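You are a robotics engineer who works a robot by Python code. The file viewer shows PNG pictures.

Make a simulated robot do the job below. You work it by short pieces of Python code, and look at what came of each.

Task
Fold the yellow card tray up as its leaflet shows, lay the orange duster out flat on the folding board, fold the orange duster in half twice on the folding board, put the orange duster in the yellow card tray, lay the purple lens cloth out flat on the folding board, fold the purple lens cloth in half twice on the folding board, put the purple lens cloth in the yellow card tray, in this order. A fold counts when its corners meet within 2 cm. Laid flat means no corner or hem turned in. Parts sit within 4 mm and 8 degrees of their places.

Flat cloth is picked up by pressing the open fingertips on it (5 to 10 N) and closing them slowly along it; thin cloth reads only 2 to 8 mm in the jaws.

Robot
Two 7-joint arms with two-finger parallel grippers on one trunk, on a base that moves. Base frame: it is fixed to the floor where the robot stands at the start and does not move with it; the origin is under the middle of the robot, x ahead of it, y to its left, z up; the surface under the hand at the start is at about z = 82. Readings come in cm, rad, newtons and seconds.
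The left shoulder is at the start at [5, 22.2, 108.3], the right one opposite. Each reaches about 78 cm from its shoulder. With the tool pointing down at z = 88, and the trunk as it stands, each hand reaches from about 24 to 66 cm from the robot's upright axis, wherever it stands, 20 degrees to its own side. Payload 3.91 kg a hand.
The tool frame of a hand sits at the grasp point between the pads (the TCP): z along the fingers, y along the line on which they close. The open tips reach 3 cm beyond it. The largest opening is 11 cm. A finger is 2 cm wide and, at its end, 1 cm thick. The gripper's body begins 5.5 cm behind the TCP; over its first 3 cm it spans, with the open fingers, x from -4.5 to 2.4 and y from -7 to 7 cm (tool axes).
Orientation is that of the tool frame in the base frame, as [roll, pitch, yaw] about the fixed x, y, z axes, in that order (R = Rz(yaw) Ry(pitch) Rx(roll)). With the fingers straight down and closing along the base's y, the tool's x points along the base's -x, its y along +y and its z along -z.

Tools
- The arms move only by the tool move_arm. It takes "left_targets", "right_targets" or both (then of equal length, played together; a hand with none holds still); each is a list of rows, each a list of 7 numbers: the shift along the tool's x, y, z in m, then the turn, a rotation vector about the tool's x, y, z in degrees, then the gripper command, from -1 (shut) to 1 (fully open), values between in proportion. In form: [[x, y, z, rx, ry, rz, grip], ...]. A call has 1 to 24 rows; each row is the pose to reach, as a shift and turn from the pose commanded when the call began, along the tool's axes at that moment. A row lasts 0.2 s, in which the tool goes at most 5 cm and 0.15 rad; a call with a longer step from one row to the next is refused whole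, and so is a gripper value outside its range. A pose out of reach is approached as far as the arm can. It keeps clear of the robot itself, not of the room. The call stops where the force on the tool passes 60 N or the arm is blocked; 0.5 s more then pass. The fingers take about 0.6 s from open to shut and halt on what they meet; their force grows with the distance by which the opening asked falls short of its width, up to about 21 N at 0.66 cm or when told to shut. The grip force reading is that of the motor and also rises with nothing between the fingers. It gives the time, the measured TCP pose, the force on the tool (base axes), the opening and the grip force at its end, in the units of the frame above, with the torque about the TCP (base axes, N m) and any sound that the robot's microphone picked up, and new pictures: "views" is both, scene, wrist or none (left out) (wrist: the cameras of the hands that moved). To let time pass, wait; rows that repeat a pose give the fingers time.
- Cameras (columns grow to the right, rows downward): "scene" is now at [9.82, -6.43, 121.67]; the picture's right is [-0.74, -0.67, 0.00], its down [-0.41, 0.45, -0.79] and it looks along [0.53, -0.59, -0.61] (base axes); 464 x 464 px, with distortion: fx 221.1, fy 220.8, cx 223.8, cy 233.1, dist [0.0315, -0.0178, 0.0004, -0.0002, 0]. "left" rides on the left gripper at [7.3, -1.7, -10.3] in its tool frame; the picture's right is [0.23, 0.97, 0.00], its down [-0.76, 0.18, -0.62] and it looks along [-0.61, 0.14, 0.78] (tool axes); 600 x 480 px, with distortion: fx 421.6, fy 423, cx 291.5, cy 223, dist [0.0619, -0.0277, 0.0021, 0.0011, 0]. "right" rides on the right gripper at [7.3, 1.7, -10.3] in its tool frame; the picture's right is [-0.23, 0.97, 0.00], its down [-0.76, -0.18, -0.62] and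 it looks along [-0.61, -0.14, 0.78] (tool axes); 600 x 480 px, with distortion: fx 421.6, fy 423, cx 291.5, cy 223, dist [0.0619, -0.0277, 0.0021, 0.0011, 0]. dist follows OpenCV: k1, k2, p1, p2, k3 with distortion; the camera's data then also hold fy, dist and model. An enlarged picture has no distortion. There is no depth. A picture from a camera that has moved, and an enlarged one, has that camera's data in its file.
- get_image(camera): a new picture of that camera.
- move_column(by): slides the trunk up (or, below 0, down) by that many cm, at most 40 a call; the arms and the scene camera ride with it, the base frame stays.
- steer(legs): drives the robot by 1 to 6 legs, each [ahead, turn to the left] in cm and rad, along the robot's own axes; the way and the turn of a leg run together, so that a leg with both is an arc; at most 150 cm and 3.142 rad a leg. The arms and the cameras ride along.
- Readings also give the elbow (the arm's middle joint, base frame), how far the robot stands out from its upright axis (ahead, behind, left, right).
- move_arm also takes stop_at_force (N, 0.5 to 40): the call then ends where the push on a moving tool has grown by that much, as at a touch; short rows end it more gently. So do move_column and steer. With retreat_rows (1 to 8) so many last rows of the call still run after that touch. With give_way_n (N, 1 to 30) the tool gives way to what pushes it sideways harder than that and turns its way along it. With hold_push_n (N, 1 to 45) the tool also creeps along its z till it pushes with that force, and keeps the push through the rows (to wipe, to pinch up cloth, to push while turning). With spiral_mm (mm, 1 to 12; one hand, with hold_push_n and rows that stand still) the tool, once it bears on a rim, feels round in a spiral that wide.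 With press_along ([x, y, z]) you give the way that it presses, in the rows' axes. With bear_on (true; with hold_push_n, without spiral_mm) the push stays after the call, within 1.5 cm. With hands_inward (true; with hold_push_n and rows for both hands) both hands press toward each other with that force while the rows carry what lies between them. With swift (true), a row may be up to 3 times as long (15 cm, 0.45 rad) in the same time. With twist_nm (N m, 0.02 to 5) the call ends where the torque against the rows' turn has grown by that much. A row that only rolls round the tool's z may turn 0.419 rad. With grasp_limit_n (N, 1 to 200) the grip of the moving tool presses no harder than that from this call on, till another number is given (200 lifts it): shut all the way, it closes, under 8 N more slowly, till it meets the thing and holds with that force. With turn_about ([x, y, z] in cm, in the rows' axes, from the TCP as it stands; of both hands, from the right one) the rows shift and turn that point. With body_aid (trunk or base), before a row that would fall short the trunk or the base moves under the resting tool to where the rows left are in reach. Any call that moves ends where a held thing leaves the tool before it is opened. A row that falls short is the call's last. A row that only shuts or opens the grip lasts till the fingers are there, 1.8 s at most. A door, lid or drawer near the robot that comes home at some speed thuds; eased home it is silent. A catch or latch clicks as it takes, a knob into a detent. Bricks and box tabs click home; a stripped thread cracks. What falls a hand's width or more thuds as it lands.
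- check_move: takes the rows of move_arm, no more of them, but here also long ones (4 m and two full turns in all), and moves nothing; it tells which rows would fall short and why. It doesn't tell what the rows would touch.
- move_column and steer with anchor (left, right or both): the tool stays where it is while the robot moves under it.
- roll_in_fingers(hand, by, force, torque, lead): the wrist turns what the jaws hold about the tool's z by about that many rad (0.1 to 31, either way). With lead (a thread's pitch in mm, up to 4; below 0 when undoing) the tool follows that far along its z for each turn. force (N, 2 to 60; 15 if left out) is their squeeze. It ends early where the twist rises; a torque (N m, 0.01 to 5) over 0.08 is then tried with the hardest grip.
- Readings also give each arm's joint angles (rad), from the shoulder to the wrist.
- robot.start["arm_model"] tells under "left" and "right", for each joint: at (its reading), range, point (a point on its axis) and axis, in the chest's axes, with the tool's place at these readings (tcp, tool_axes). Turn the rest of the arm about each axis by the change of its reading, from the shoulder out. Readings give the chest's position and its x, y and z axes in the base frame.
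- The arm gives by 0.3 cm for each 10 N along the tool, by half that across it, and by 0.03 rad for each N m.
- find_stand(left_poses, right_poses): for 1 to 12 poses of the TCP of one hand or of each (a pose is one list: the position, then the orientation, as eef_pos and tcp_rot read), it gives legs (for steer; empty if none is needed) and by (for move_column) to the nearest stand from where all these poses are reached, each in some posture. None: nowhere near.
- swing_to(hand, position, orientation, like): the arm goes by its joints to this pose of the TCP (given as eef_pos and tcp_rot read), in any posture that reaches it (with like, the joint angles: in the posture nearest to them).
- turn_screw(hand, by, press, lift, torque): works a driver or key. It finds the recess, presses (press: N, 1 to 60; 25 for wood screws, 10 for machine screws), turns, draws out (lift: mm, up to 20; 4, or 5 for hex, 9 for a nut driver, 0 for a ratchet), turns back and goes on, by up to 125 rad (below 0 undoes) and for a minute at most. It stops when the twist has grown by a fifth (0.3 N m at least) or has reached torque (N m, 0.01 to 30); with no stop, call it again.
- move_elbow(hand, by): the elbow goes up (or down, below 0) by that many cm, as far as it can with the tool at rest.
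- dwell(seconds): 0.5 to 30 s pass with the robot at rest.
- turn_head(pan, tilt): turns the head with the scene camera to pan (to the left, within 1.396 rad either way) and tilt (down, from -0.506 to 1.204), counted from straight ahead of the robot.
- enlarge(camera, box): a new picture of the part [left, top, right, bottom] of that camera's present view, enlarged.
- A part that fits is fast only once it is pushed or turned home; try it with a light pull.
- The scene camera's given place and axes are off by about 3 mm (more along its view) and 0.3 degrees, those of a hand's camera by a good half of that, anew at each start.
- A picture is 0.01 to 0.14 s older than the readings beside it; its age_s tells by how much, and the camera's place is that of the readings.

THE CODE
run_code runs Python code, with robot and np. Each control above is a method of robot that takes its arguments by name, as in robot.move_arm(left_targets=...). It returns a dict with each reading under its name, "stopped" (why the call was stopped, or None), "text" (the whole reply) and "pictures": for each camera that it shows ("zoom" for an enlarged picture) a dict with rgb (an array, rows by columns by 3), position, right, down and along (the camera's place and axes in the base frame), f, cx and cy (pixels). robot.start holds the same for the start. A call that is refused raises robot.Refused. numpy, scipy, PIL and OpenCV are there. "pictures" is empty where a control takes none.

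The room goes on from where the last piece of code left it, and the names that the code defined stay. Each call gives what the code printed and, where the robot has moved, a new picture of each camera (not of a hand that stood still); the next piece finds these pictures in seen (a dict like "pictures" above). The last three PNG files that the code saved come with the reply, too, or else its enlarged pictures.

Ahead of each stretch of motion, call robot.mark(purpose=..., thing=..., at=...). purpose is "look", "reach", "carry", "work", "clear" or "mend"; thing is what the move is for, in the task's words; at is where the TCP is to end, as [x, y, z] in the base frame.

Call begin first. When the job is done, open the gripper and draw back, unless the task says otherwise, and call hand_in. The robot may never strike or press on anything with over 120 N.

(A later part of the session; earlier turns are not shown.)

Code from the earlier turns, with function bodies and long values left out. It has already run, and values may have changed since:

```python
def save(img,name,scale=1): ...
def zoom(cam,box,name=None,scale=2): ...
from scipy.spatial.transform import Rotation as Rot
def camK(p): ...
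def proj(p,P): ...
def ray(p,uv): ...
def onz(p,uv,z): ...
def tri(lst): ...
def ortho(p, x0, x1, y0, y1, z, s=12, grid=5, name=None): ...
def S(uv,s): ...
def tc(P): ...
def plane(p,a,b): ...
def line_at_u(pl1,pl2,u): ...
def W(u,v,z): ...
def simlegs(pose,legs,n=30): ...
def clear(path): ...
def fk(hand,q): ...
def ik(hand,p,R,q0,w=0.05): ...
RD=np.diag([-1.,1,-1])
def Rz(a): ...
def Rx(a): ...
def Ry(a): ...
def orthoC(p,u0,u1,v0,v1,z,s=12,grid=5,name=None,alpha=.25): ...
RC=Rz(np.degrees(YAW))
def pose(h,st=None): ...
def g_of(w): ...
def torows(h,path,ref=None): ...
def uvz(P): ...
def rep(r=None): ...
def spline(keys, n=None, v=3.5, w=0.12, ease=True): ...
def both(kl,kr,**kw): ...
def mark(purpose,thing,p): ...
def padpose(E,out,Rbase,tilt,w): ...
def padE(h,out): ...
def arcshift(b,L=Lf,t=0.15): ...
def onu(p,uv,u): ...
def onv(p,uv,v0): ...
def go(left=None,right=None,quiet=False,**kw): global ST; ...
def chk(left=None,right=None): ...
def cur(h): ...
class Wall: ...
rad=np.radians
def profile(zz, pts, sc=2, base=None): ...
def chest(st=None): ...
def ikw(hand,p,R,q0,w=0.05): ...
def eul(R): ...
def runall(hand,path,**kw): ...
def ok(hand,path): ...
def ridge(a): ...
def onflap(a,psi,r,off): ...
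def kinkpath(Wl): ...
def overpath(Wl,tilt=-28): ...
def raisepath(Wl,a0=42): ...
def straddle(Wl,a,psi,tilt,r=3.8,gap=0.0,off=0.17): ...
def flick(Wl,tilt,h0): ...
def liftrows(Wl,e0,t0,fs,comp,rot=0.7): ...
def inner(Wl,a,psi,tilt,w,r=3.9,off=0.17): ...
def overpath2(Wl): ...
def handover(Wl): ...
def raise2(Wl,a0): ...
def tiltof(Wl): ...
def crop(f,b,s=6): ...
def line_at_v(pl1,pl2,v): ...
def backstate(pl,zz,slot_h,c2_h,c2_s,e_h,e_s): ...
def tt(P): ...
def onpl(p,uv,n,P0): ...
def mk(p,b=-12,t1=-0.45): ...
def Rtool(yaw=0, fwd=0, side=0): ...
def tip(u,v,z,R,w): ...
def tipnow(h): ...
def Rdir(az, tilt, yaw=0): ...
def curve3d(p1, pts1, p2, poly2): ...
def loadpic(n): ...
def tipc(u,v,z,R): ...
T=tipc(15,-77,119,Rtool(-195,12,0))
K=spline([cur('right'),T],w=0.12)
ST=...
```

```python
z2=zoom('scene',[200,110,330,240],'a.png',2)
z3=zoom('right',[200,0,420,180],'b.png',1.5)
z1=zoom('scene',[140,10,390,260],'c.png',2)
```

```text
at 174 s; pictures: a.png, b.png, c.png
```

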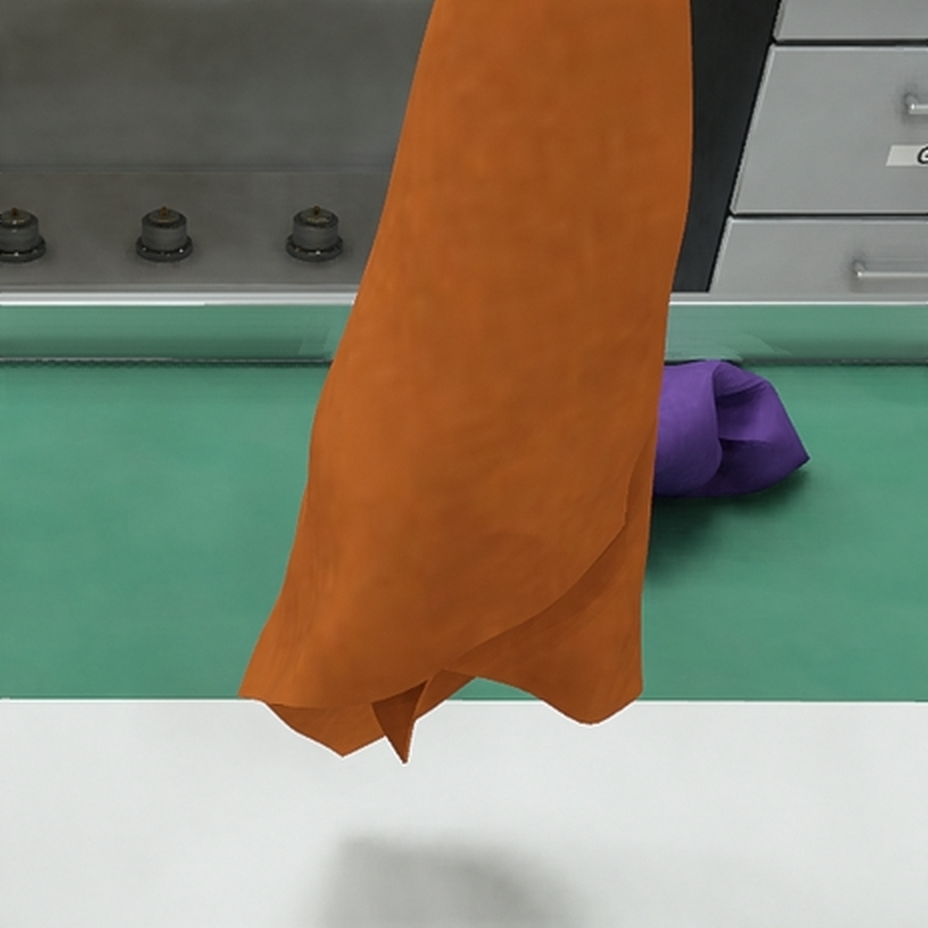

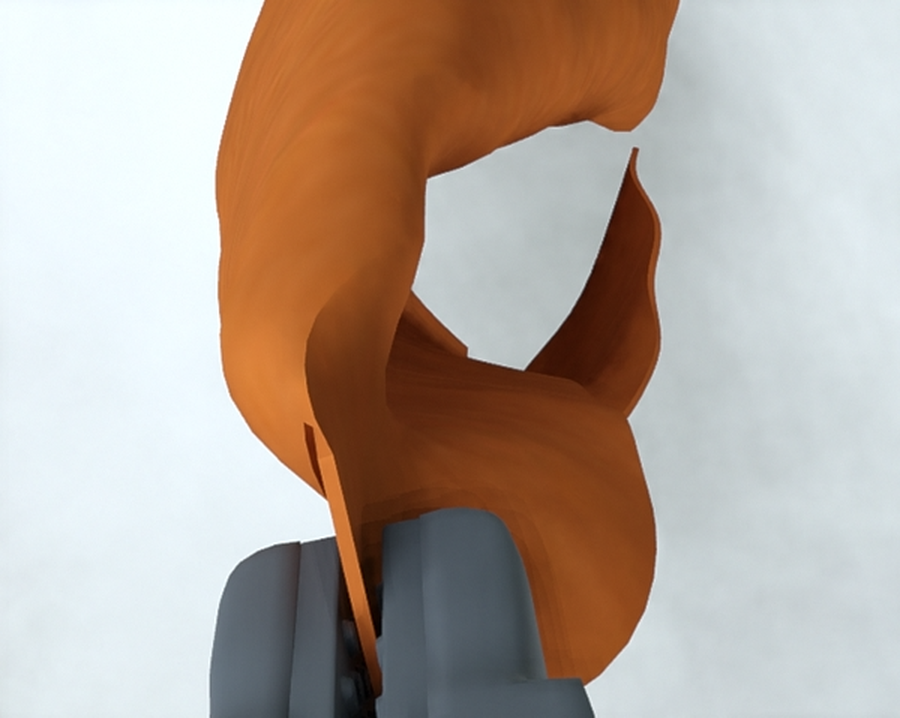

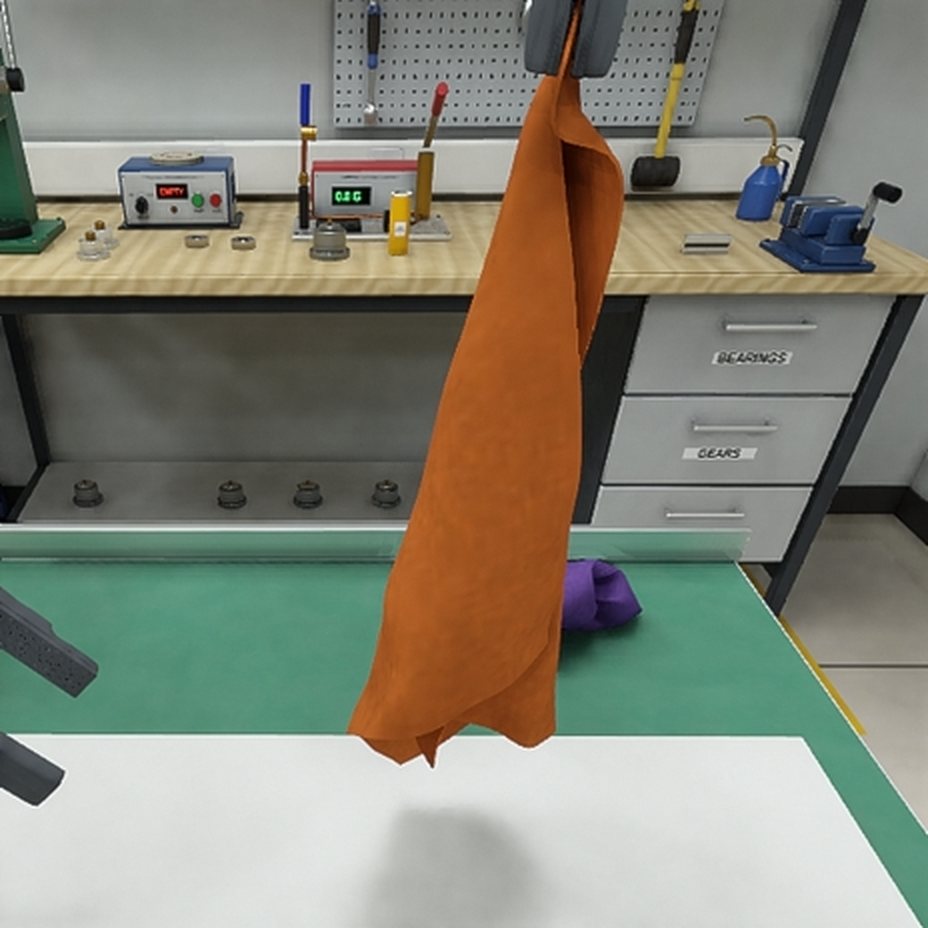

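```python
for a in [(634,150),(467,350),(660,235),(628,130)]:
    for b in [(625,525),(407,763),(343,756),(240,693),(590,722),(642,690)]:
        X,e=tri([(z3,S(a,1.5)),(z2,S(b,2))])
        if e[0]<0.9: print(a,b,uvz(X),round(e[0],2))
for z in (86,90,94,98,102): print(z,tc(onz(z3,S((634,150),1.5),z)[0]),proj(z2,onz(z3,S((634,150),1.5),z)).round()*2)
```

```text
(634, 150) (625, 525) [ 15.44 -80.63  99.37] 0.18
(634, 150) (590, 722) [ 14.9  -80.7   93.67] 0.25
(634, 150) (642, 690) [ 14.82 -81.22  94.95] 0.81
(467, 350) (407, 763) [ 12.87 -75.69  94.03] 0.19
(467, 350) (343, 756) [ 13.02 -74.88  93.89] 0.62
(660, 235) (625, 525) [ 14.05 -80.33 100.26] 0.03
(660, 235) (590, 722) [ 13.31 -80.35  94.97] 0.07
(660, 235) (642, 690) [ 13.29 -80.86  96.13] 0.61
(628, 130) (625, 525) [ 15.76 -80.7   99.17] 0.22
(628, 130) (590, 722) [ 15.27 -80.78  93.36] 0.29
(628, 130) (642, 690) [ 15.18 -81.31  94.67] 0.85
86 [ 14.28 -80.47] [[528. 932.]]
90 [ 14.64 -80.46] [[548. 826.]]
94 [ 15.   -80.46] [[572. 708.]]
98 [ 15.37 -80.45] [[598. 572.]]
102 [ 15.73 -80.45] [[630. 418.]]
at 174 s; pictures: none, as the robot has not moved
```

```python
mark('look','orange duster',pose('right')[0])
ST=robot.turn_head(pan=-0.72,tilt=0.62)
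P4=ST['pictures']['scene']; print(uvz(P4['position']),uvz(z2['position']))
c=proj(P4,W(15,-77,97))[0]; print(c)
z4=zoom('scene',[max(0,int(c[0]-70)),int(c[1]-70),max(0,int(c[0]-70))+140,int(c[1]+70)],'a.png',2)
```

```text
[-18.77 -75.68 122.37] [-17.32 -69.91 120.85]
[ 92.87584019 266.03369376]
at 176 s; pictures: scene, a.png
```

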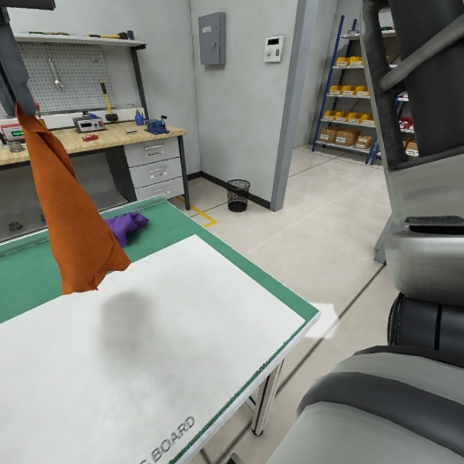

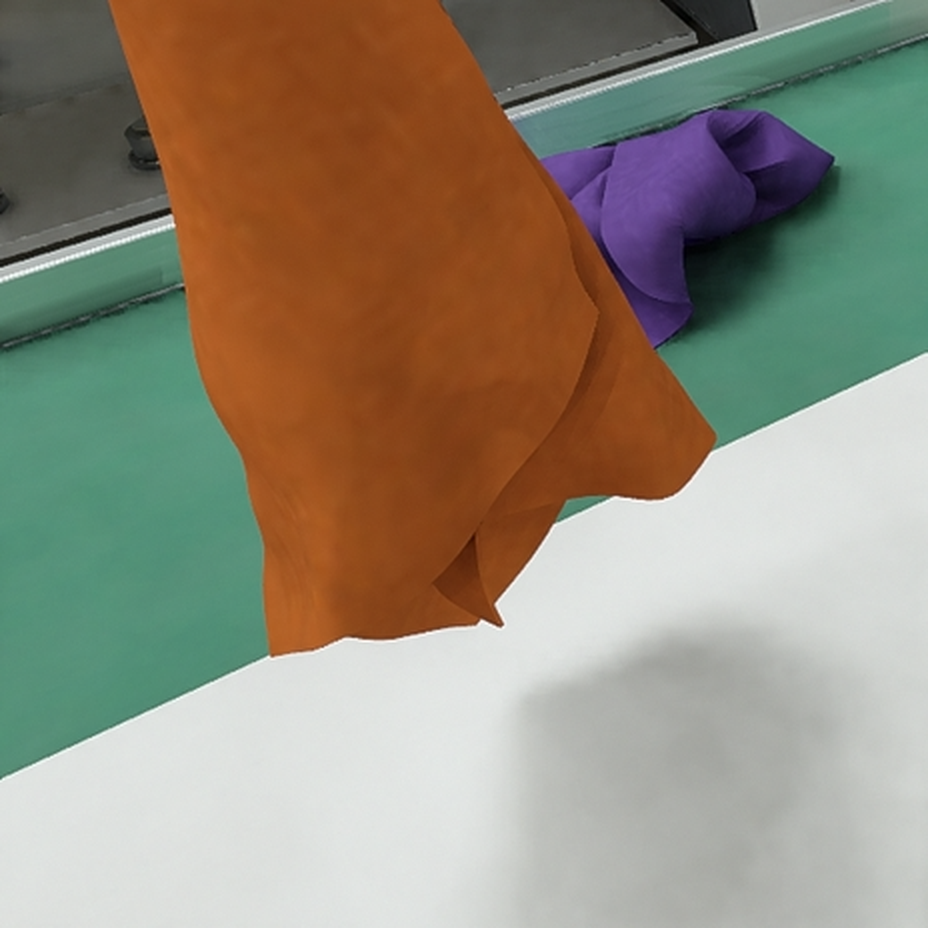

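```python
for n,a,b in [('front corner',(625,525),(598,312)),('dark tip',(407,763),(501,626)),('low',(343,756),(478,625)),('low alt',(343,756),(385,640)),('left',(240,693),(271,656)),('right',(642,690),(717,439)),('rightlow',(590,722),(665,498)),('arch',(478,677),(566,499)),('bend',(372,704),(432,584))]:
    X,e=tri([(z2,S(a,2)),(z4,S(b,2))]); print(n,uvz(X),round(e[0],2),'dist from pinch',np.linalg.norm(X-W(15,-77,119)).round(1),'in rcam',(proj(z3,X)[0]*1.5).round())
```

```text
front corner [ 16.47 -81.16  98.7 ] 0.03 dist from pinch 20.8 in rcam [646.  75.]
dark tip [ 13.94 -76.12  92.84] 0.13 dist from pinch 26.2 in rcam [474. 285.]
low [ 22.87 -75.69  85.2 ] 0.13 dist from pinch 34.7 in rcam [313. -93.]
low alt [ 11.24 -73.99  95.96] 0.24 dist from pinch 23.5 in rcam [435. 468.]
left [ 15.   -71.71  94.31] 0.15 dist from pinch 25.3 in rcam [274. 345.]
right [ 17.51 -83.13  92.45] 0.1 dist from pinch 27.4 in rcam [701. -36.]
rightlow [ 14.21 -80.76  94.07] 0.09 dist from pinch 25.2 in rcam [662. 179.]
arch [ 20.06 -79.1   90.78] 0.17 dist from pinch 28.7 in rcam [477. -55.]
bend [ 15.28 -75.22  93.85] 0.05 dist from pinch 25.2 in rcam [408. 255.]
at 176 s; pictures: none, as the robot has not moved
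```

```python
kr=[cur('right'),tipc(15.5,-77.5,119,Rtool(-110,14,0)),tipc(16,-78,119,Rtool(-25,16,0))]
TL=tip(14,-59,96,Rtool(90,0,-70),7)
Rr=spline(kr,w=0.135); L=spline([cur('left'),TL],n=len(Rr)); print(len(Rr))
if ok('right',Rr) and ok('left',L):
    mark('carry','orange duster',Rr[-1][0])
    h_=len(Rr)//2 if len(Rr)>24 else len(Rr)
    go(L[:h_],Rr[:h_],quiet=True)
    if h_<len(Rr): go(L[h_:],Rr[h_:])
ST=robot.turn_head(pan=0.0,tilt=0.75)
```

```text
28
t 182.7 stopped None
  left uvz [ 14.06 -56.13  97.09] rot [-54.4  54.   77.8] F [-0.6  0.1 -0.1] T [0.02 0.   0.01] open 6.94 gf 0.1
  right uvz [ 15.16 -77.82 122.  ] rot [  3.1 -15.9 -24.8] F [-0.3 -0.1  0.2] T [ 0.02  0.01 -0.04] open 0.18 gf 21.2
   ["left joints allow a turn about the tool's z of: [1.745, -4.887]", "right joints allow a turn about the tool's z of: [5.061, -1.222]"]
at 184 s; pictures: scene, right, left
```

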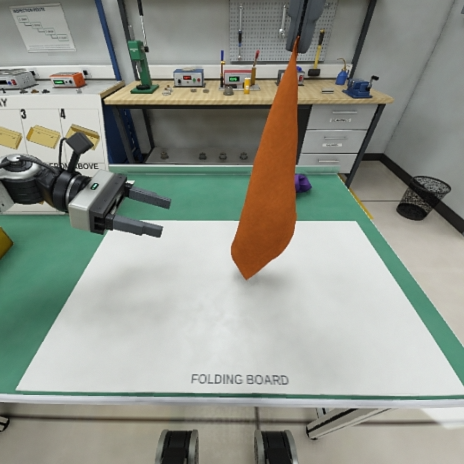

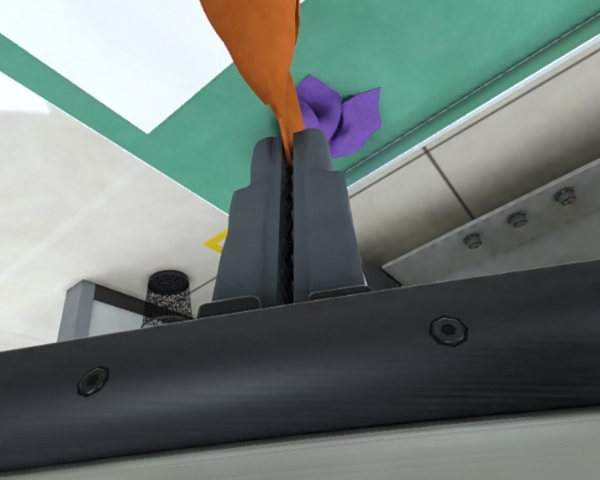

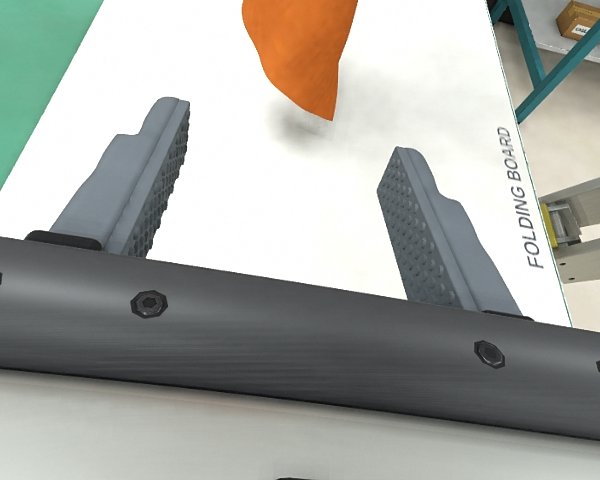

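```python
z2=zoom('scene',[190,120,330,260],'a.png',2)
pl=robot.get_image(camera='left')['pictures']['left']; save(pl['rgb'],'b.png',1.5)
z3=zoom('right',[150,0,450,260],'c.png',1.5)
```

```text
at 184 s; pictures: a.png, b.png, c.png
```

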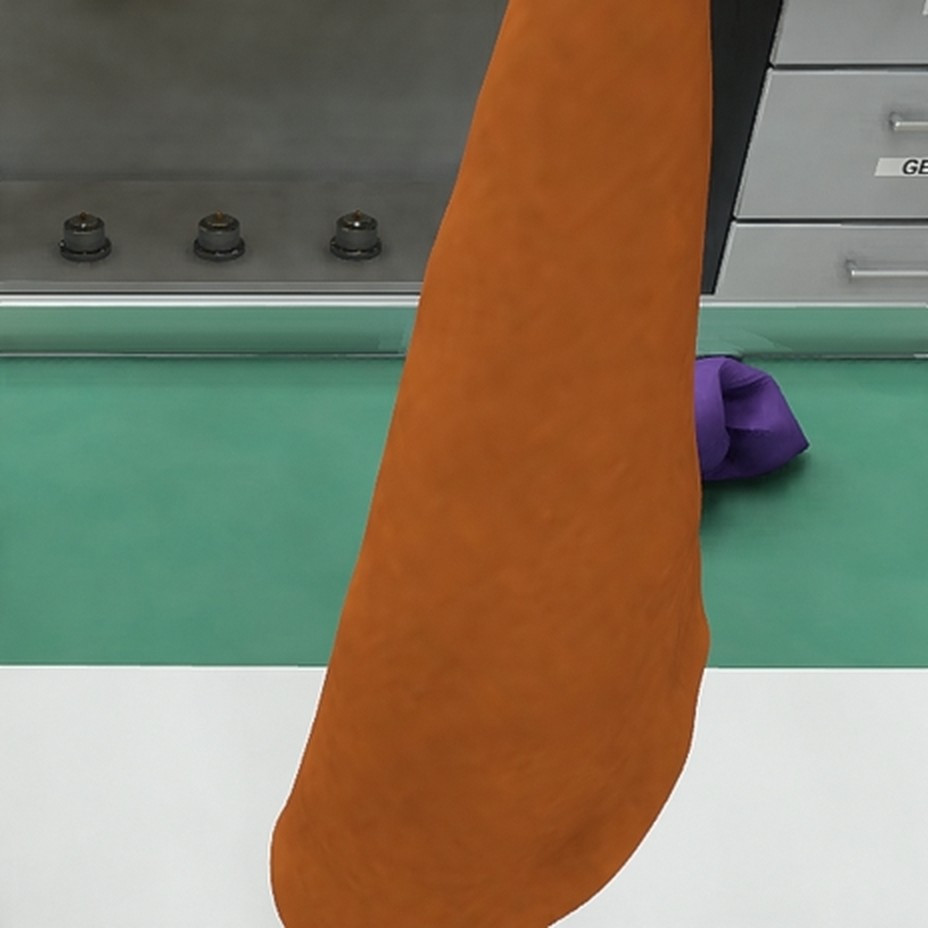

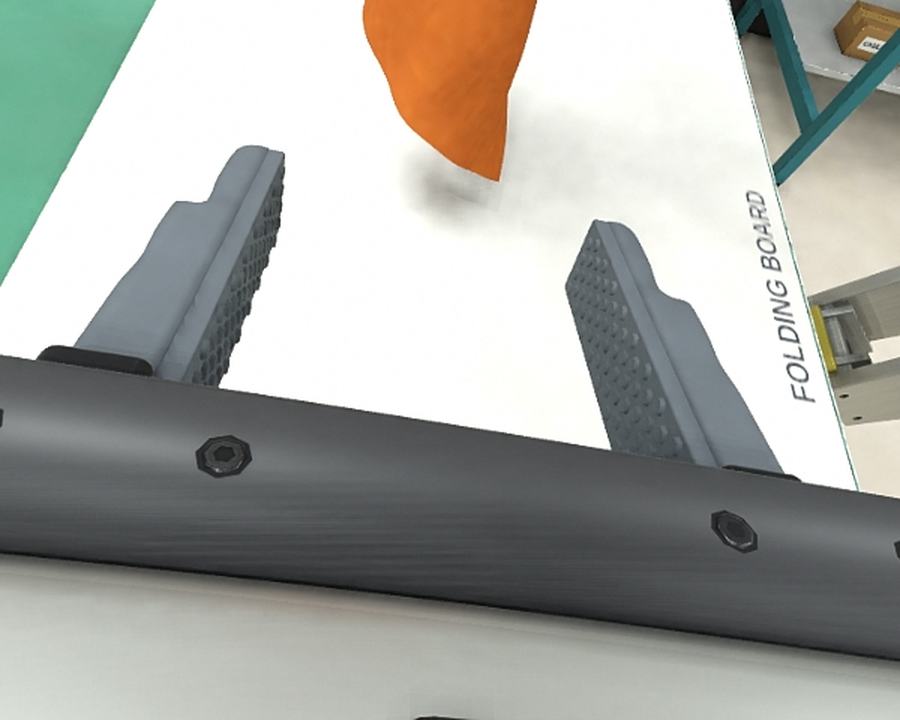

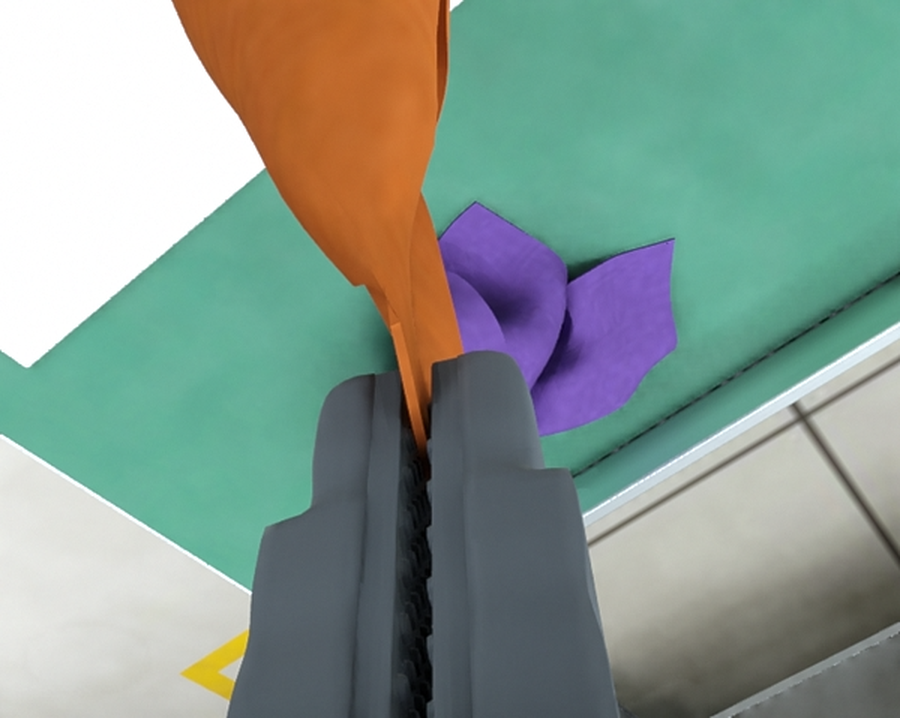

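```python
TL=tip(18,-62,98,Rdir(-98,82,180),7)
print(np.degrees(Rot.from_matrix(TL[1]@cur('left')[1].T).magnitude()))
K=spline([cur('left'),TL])
if ok('left',K):
    mark('reach','orange duster',TL[0])
    go(left=K)
pl=robot.get_image(camera='left')['pictures']['left']; save(pl['rgb'],'b.png',1.5)
```

```text
14.41408362394626
t 185.5 stopped None
  left uvz [ 18.41 -59.13  98.51] rot [-58.   66.8  66.6] F [ 0.7 -1.3  0.1] T [ 0.01  0.01 -0.01] open 6.94 gf 0.0
  right uvz [ 15.15 -77.83 122.  ] rot [  3.2 -15.8 -25.1] F [ 0.2  0.9 -0.3] T [ 0.   -0.02 -0.02] open 0.18 gf 20.6
   ["left joints allow a turn about the tool's z of: [1.745, -5.061]"]
at 186 s; pictures: scene, left, b.png
```

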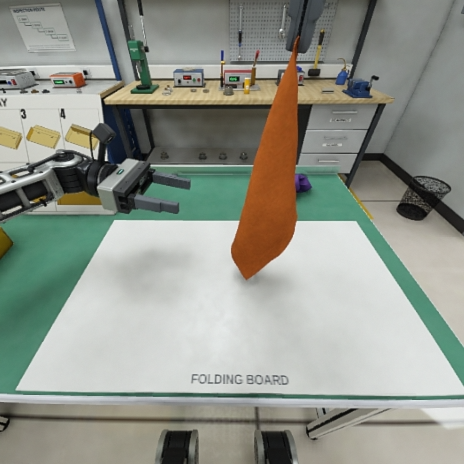

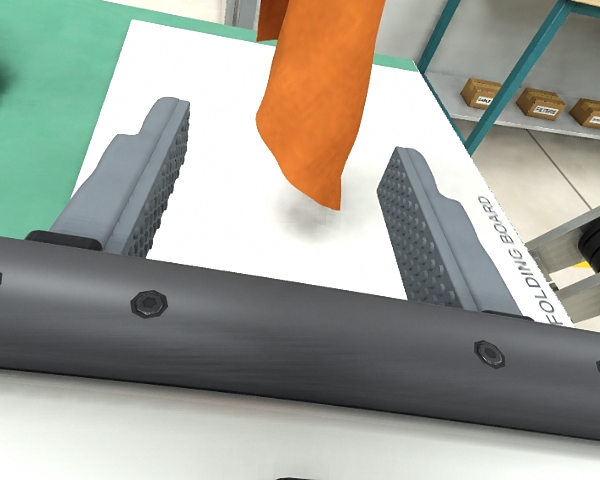

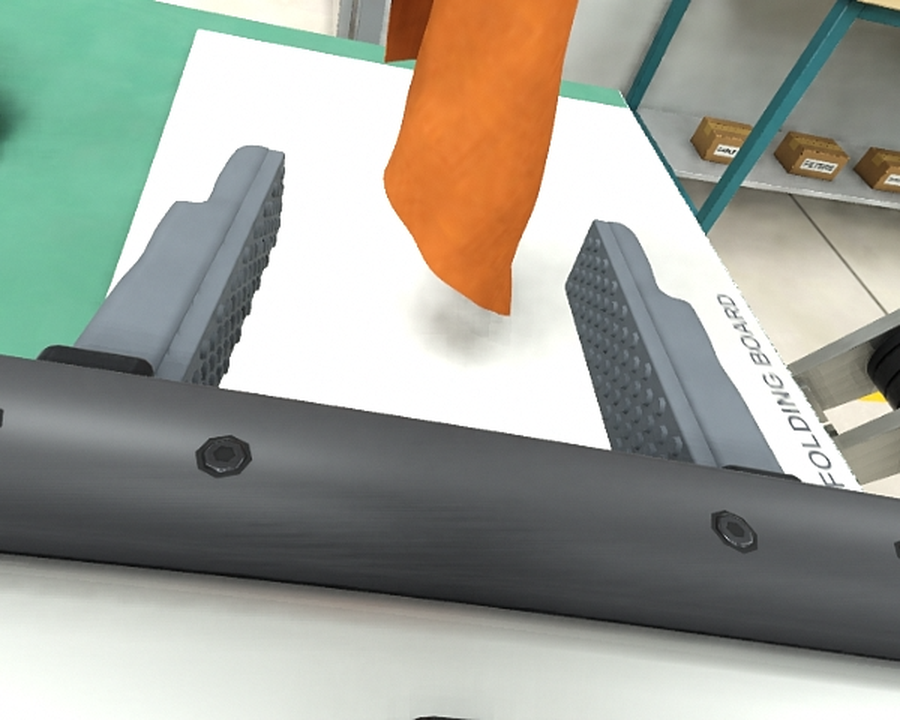

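```python
def Rlean(yaw,az,tilt):
    # yaw about the vertical, then tips leaned by tilt toward azimuth az
    ax=np.array([np.sin(rad(az)),-np.cos(rad(az)),0]); return RC@Rot.from_rotvec(ax*rad(tilt)).as_matrix()@Rz(yaw)@RD
print((RC.T@Rlean(0,0,30)[:,2]).round(2),(RC.T@Rlean(0,90,30)[:,2]).round(2))
kr=[cur('right'),tipc(25,-67,120,Rlean(15,20,30))]
kl=[cur('left'),tip(12,-50,101,Rtool(80,0,-40),7),tip(6,-46,98,Rtool(60,0,-10),6)]
L,Rr=both(kl,kr,v=2.5,w=0.13); print(len(L))
lay=[Rr[-1],tipc(22.5,-70,117,Rlean(15,20,26)),tipc(16,-77,107,Rlean(5,30,20)),tipc(8.5,-85,96,Rlean(-35,40,14)),tipc(2.5,-92,87.5,Rlean(-75,20,8)),tipc(0,-95.5,84.6,Rlean(-90,0,8))]
K=spline(lay,v=2.6,w=0.135); print(len(K))
if ok('left',L) and ok('right',Rr):
    mark('carry','orange duster',Rr[-1][0])
    go(L,Rr)
    print(ok('right',K))
z2=zoom('scene',[130,10,400,280],'a.png',2)
```

```text
[ 0.5   0.   -0.87] [ 0.    0.5  -0.87]
14
26
t 188.8 stopped None
  left uvz [  6.   -45.36 100.95] rot [-9.2  5.4 59.8] F [-0.  -0.3 -0.3] T [-0.02  0.01  0.01] open 5.94 gf 0.1
  right uvz [ 23.65 -67.32 122.62] rot [  6.4 -29.3  14.8] F [ 0.2  0.6 -0.5] T [-0.03 -0.02 -0.05] open 0.18 gf 20.7
   ["left joints allow a turn about the tool's z of: [1.92, -4.189]", "right joints allow a turn about the tool's z of: [5.585, -0.524]"]
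True
at 189 s; pictures: scene, right, left, a.png
```

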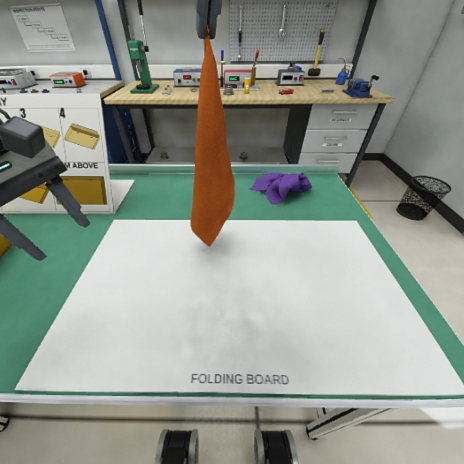

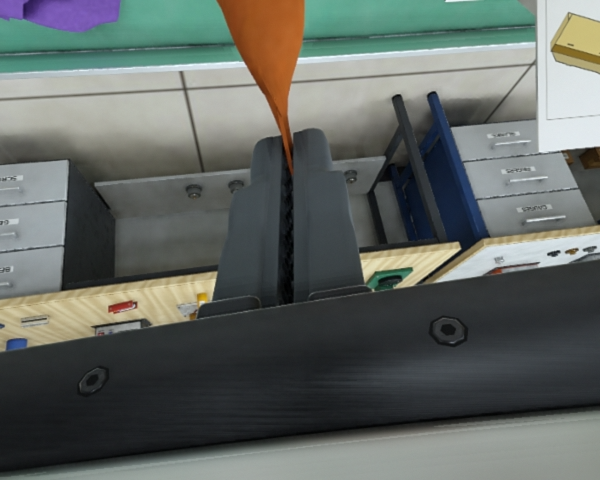

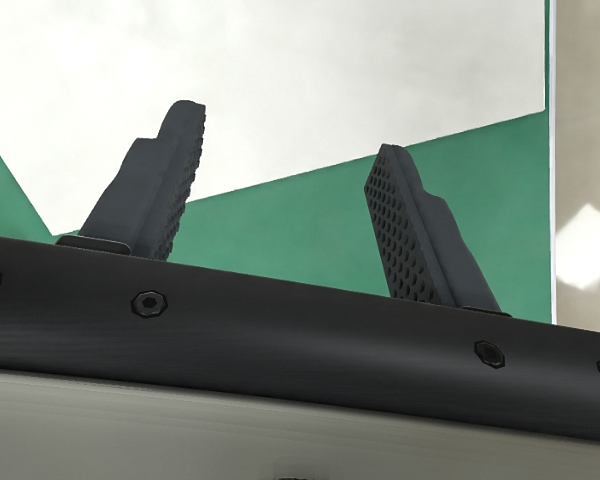

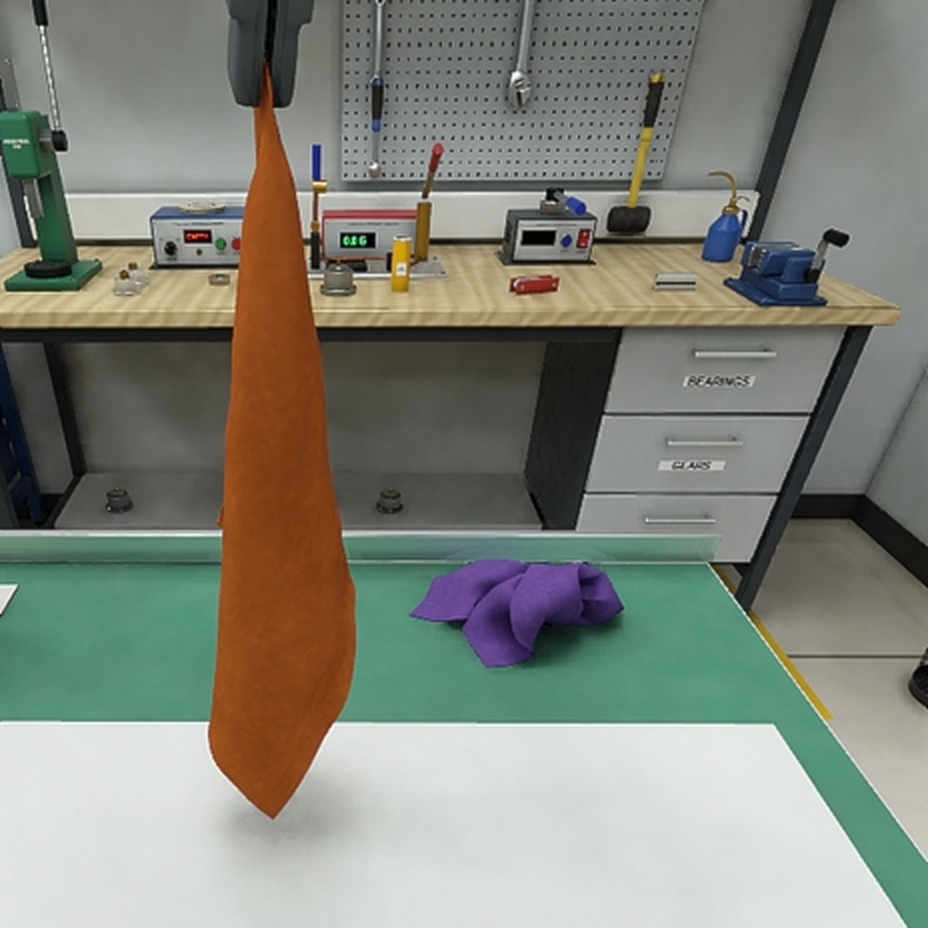

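```python
for u in (24,26,28,30): print(u,uvz(onu(z2,S((220,524),2),u)[0]))
TL=tip(26.5,-56.5,101,Rdir(-88,82,180),6)
K=spline([cur('left'),TL],w=0.13); print(len(K))
if ok('left',K):
    mark('reach','orange duster',TL[0])
    go(left=K)
pl=robot.get_image(camera='left')['pictures']['left']; save(pl['rgb'],'b.png',1.5)
z2=zoom('scene',[160,110,260,210],'a.png',2)
```

```text
24 [ 24.   -64.05 101.64]
26 [ 26.   -63.77 100.69]
28 [ 28.   -63.48  99.74]
30 [ 30.   -63.2   98.79]
14
t 194.3 stopped None
  left uvz [ 26.43 -53.56 101.5 ] rot [-64.7  62.3  74.4] F [-0.6  0.2  0.4] T [-0.01  0.01  0.02] open 5.94 gf 0.2
  right uvz [ 23.63 -67.36 122.63] rot [  6.4 -29.3  14.7] F [ 0.3  0.4 -0.2] T [-0.01  0.02  0.  ] open 0.18 gf 21.1
   ["left joints allow a turn about the tool's z of: [1.571, -4.887]"]
at 194 s; pictures: scene, left, b.png, a.png
```

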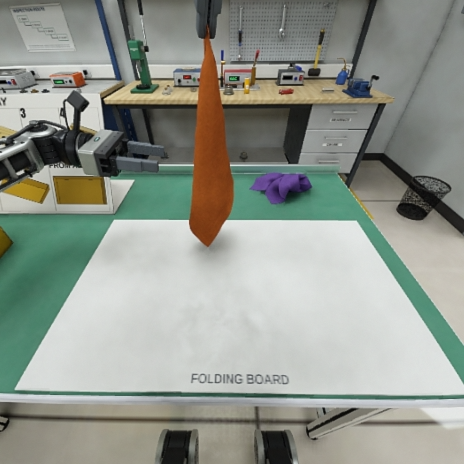

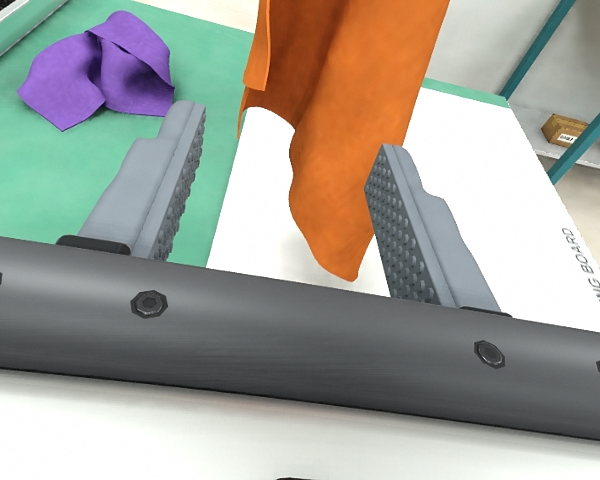

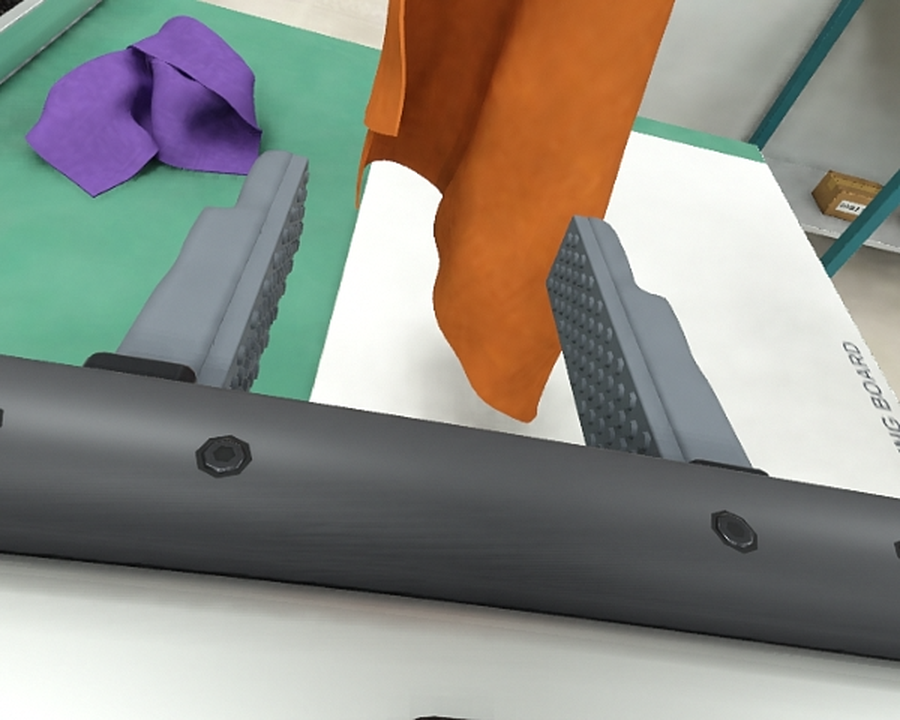

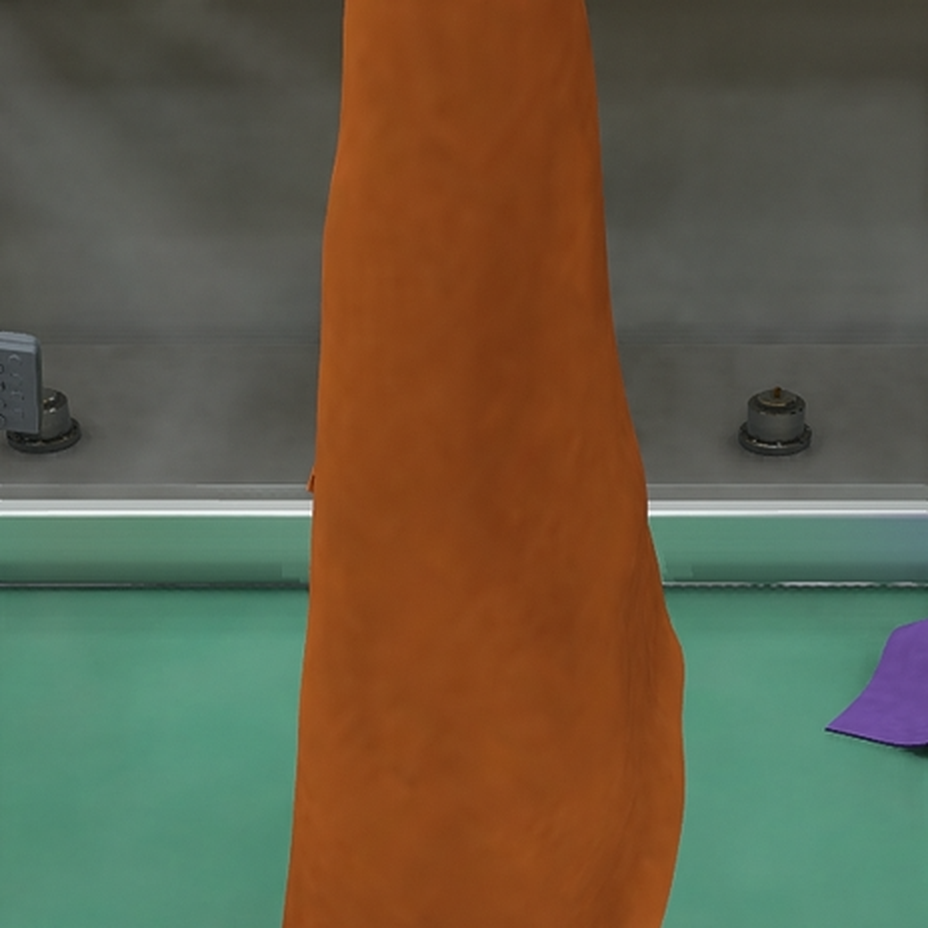

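```python
X,e=tri([(pl,S((397,136),1.5)),(z2,S((308,490),2))]); print(uvz(X),np.round(e,2),np.linalg.norm(X-W(25,-67,120)))
XF=X
for q in [(405,60),(403,5),(366,128),(358,205),(378,60)]:
    print(q,[tuple(uvz(onv(pl,S(q,1.5),v_)[0])) for v_ in (-64,-66,-68)])
z5=zoom('left',[200,0,330,160],'a.png',1.5)
```

```text
[ 28.05 -63.27  99.47] [0.04 0.04] 21.090043038349947
(405, 60) [(np.float64(28.25), np.float64(-64.0), np.float64(101.57)), (np.float64(28.29), np.float64(-66.0), np.float64(100.7)), (np.float64(28.33), np.float64(-68.0), np.float64(99.83))]
(403, 5) [(np.float64(28.6), np.float64(-64.0), np.float64(103.09)), (np.float64(28.67), np.float64(-66.0), np.float64(102.38)), (np.float64(28.75), np.float64(-68.0), np.float64(101.66))]
(366, 128) [(np.float64(29.11), np.float64(-64.0), np.float64(99.02)), (np.float64(29.23), np.float64(-66.0), np.float64(97.89)), (np.float64(29.36), np.float64(-68.0), np.float64(96.76))]
(358, 205) [(np.float64(28.96), np.float64(-64.0), np.float64(95.88)), (np.float64(29.07), np.float64(-66.0), np.float64(94.44)), (np.float64(29.18), np.float64(-68.0), np.float64(92.99))]
(378, 60) [(np.float64(29.06), np.float64(-64.0), np.float64(101.36)), (np.float64(29.19), np.float64(-66.0), np.float64(100.46)), (np.float64(29.31), np.float64(-68.0), np.float64(99.57))]
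at 194 s; pictures: a.png
```

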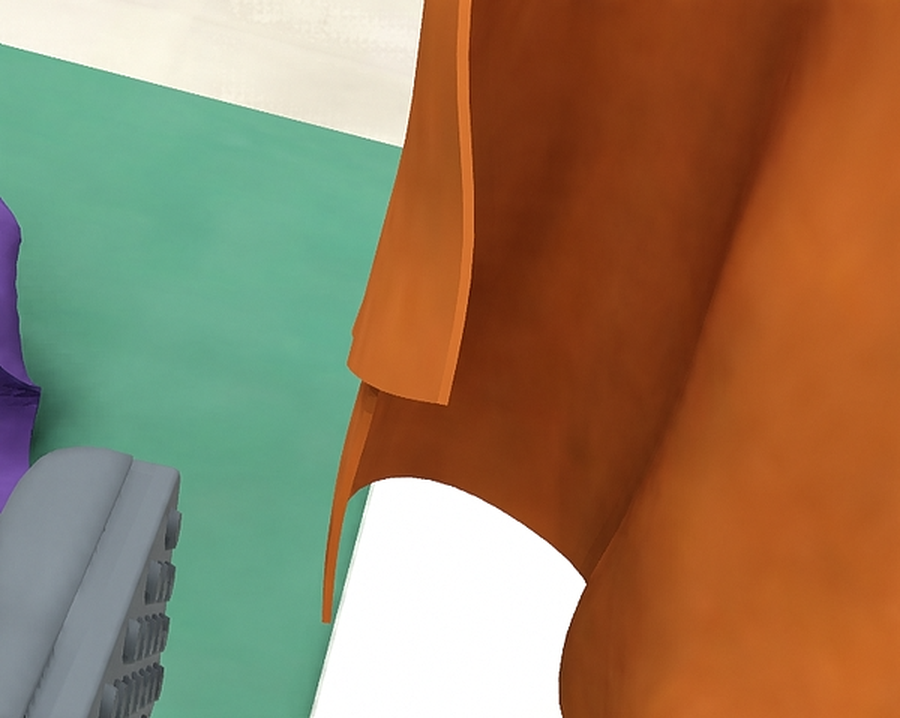

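```python
pl0=z5
TL=tip(28.8,-60.5,95.5,Rdir(-90,82,180),5)
K=spline([cur('left'),TL],v=2.5)
if ok('left',K):
    mark('reach','orange duster',TL[0])
    go(left=K)
z6=zoom('left',[190,0,400,180],'a.png',1.5)
```

```text
t 195.8 stopped None
  left uvz [ 28.95 -57.52  95.85] rot [-63.5  63.4  72.8] F [-0.6  0.8  0.6] T [0.01 0.02 0.02] open 5.05 gf 0.1
  right uvz [ 23.62 -67.35 122.64] rot [  6.4 -29.3  14.7] F [-0.9  0.2 -0.2] T [-0.01  0.02 -0.04] open 0.18 gf 21.1
   ["left joints allow a turn about the tool's z of: [1.396, -5.061]"]
at 196 s; pictures: scene, left, a.png
```

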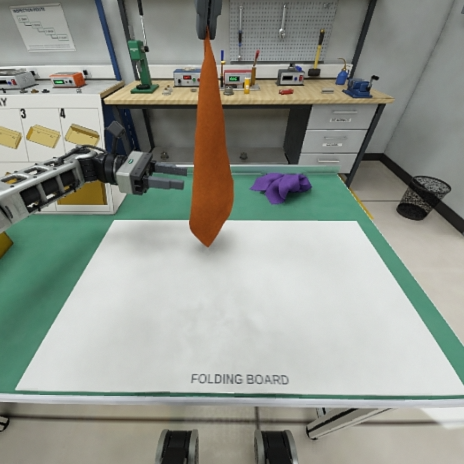

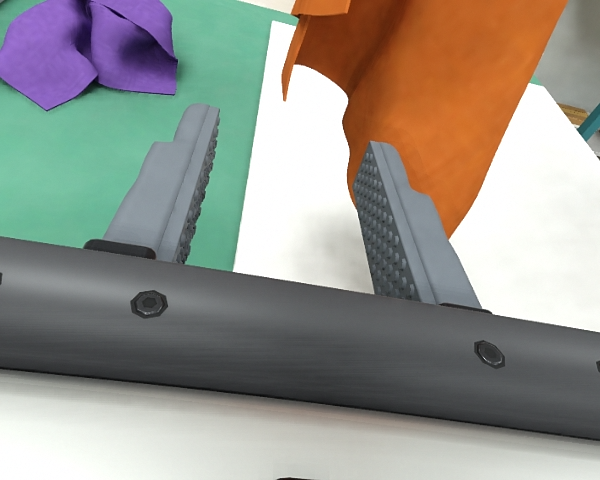

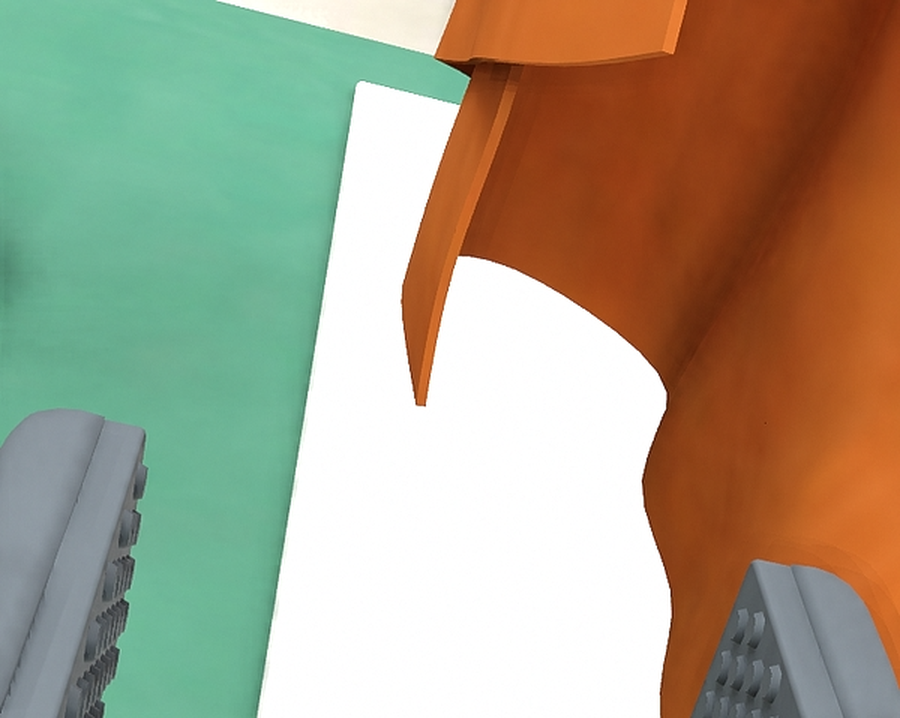

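```python
X,e=tri([(z6,S((421,406),1.5)),(z5,S((326,623),1.5))]); print('D',uvz(X),np.round(e,2),np.linalg.norm(X-W(25,-67,120)))
XD=X
X,e=tri([(z6,S((668,53),1.5)),(z5,S((443,404),1.5))]); print('F',uvz(X),np.round(e,2))
for q in [(402,300),(460,255),(515,70)]: print(q,[tuple(uvz(onv(z6,S(q,1.5),v_)[0])) for v_ in (-66,-68,-70,-72)])
```

```text
D [ 28.99 -65.16  94.78] [0.07 0.07] 25.597388567583955
F [ 28.03 -62.36  99.88] [0.04 0.04]
(402, 300) [(np.float64(29.36), np.float64(-66.0), np.float64(95.45)), (np.float64(29.23), np.float64(-68.0), np.float64(94.42)), (np.float64(29.1), np.float64(-70.0), np.float64(93.4)), (np.float64(28.97), np.float64(-72.0), np.float64(92.37))]
(460, 255) [(np.float64(28.86), np.float64(-66.0), np.float64(96.11)), (np.float64(28.67), np.float64(-68.0), np.float64(95.16)), (np.float64(28.48), np.float64(-70.0), np.float64(94.2)), (np.float64(28.3), np.float64(-72.0), np.float64(93.25))]
(515, 70) [(np.float64(28.78), np.float64(-66.0), np.float64(98.11)), (np.float64(28.58), np.float64(-68.0), np.float64(97.38)), (np.float64(28.39), np.float64(-70.0), np.float64(96.65)), (np.float64(28.19), np.float64(-72.0), np.float64(95.93))]
at 196 s; pictures: none, as the robot has not moved
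```

```python
RG=Rdir(-90,82,180)
K=spline([cur('left'),tip(29.05,-64.5,95.85,RG,4),tip(29.1,-68.1,95.45,RG,3.2)],v=2.0)
K+=[tip(29.1,-68.1,95.45,RG,1.6),tip(29.1,-68.1,95.45,RG,0.4),tip(29.1,-68.1,95.45,RG,0)]
if ok('left',K):
    mark('reach','orange duster',K[-1][0])
    go(left=K)
z6=zoom('left',[190,0,400,200],'a.png',1.5)
```

```text
t 198.6 stopped None
  left uvz [ 29.11 -65.01  95.93] rot [-63.4  63.4  72.9] F [0.2 1.  0.1] T [-0.01 -0.04  0.  ] open 0.19 gf 21.3
  right uvz [ 23.63 -67.36 122.63] rot [  6.4 -29.3  14.7] F [ 0.7 -0.  -1.4] T [ 0.02 -0.03 -0.01] open 0.18 gf 21.2
   ["left joints allow a turn about the tool's z of: [1.571, -5.061]"]
at 199 s; pictures: scene, left, a.png
```

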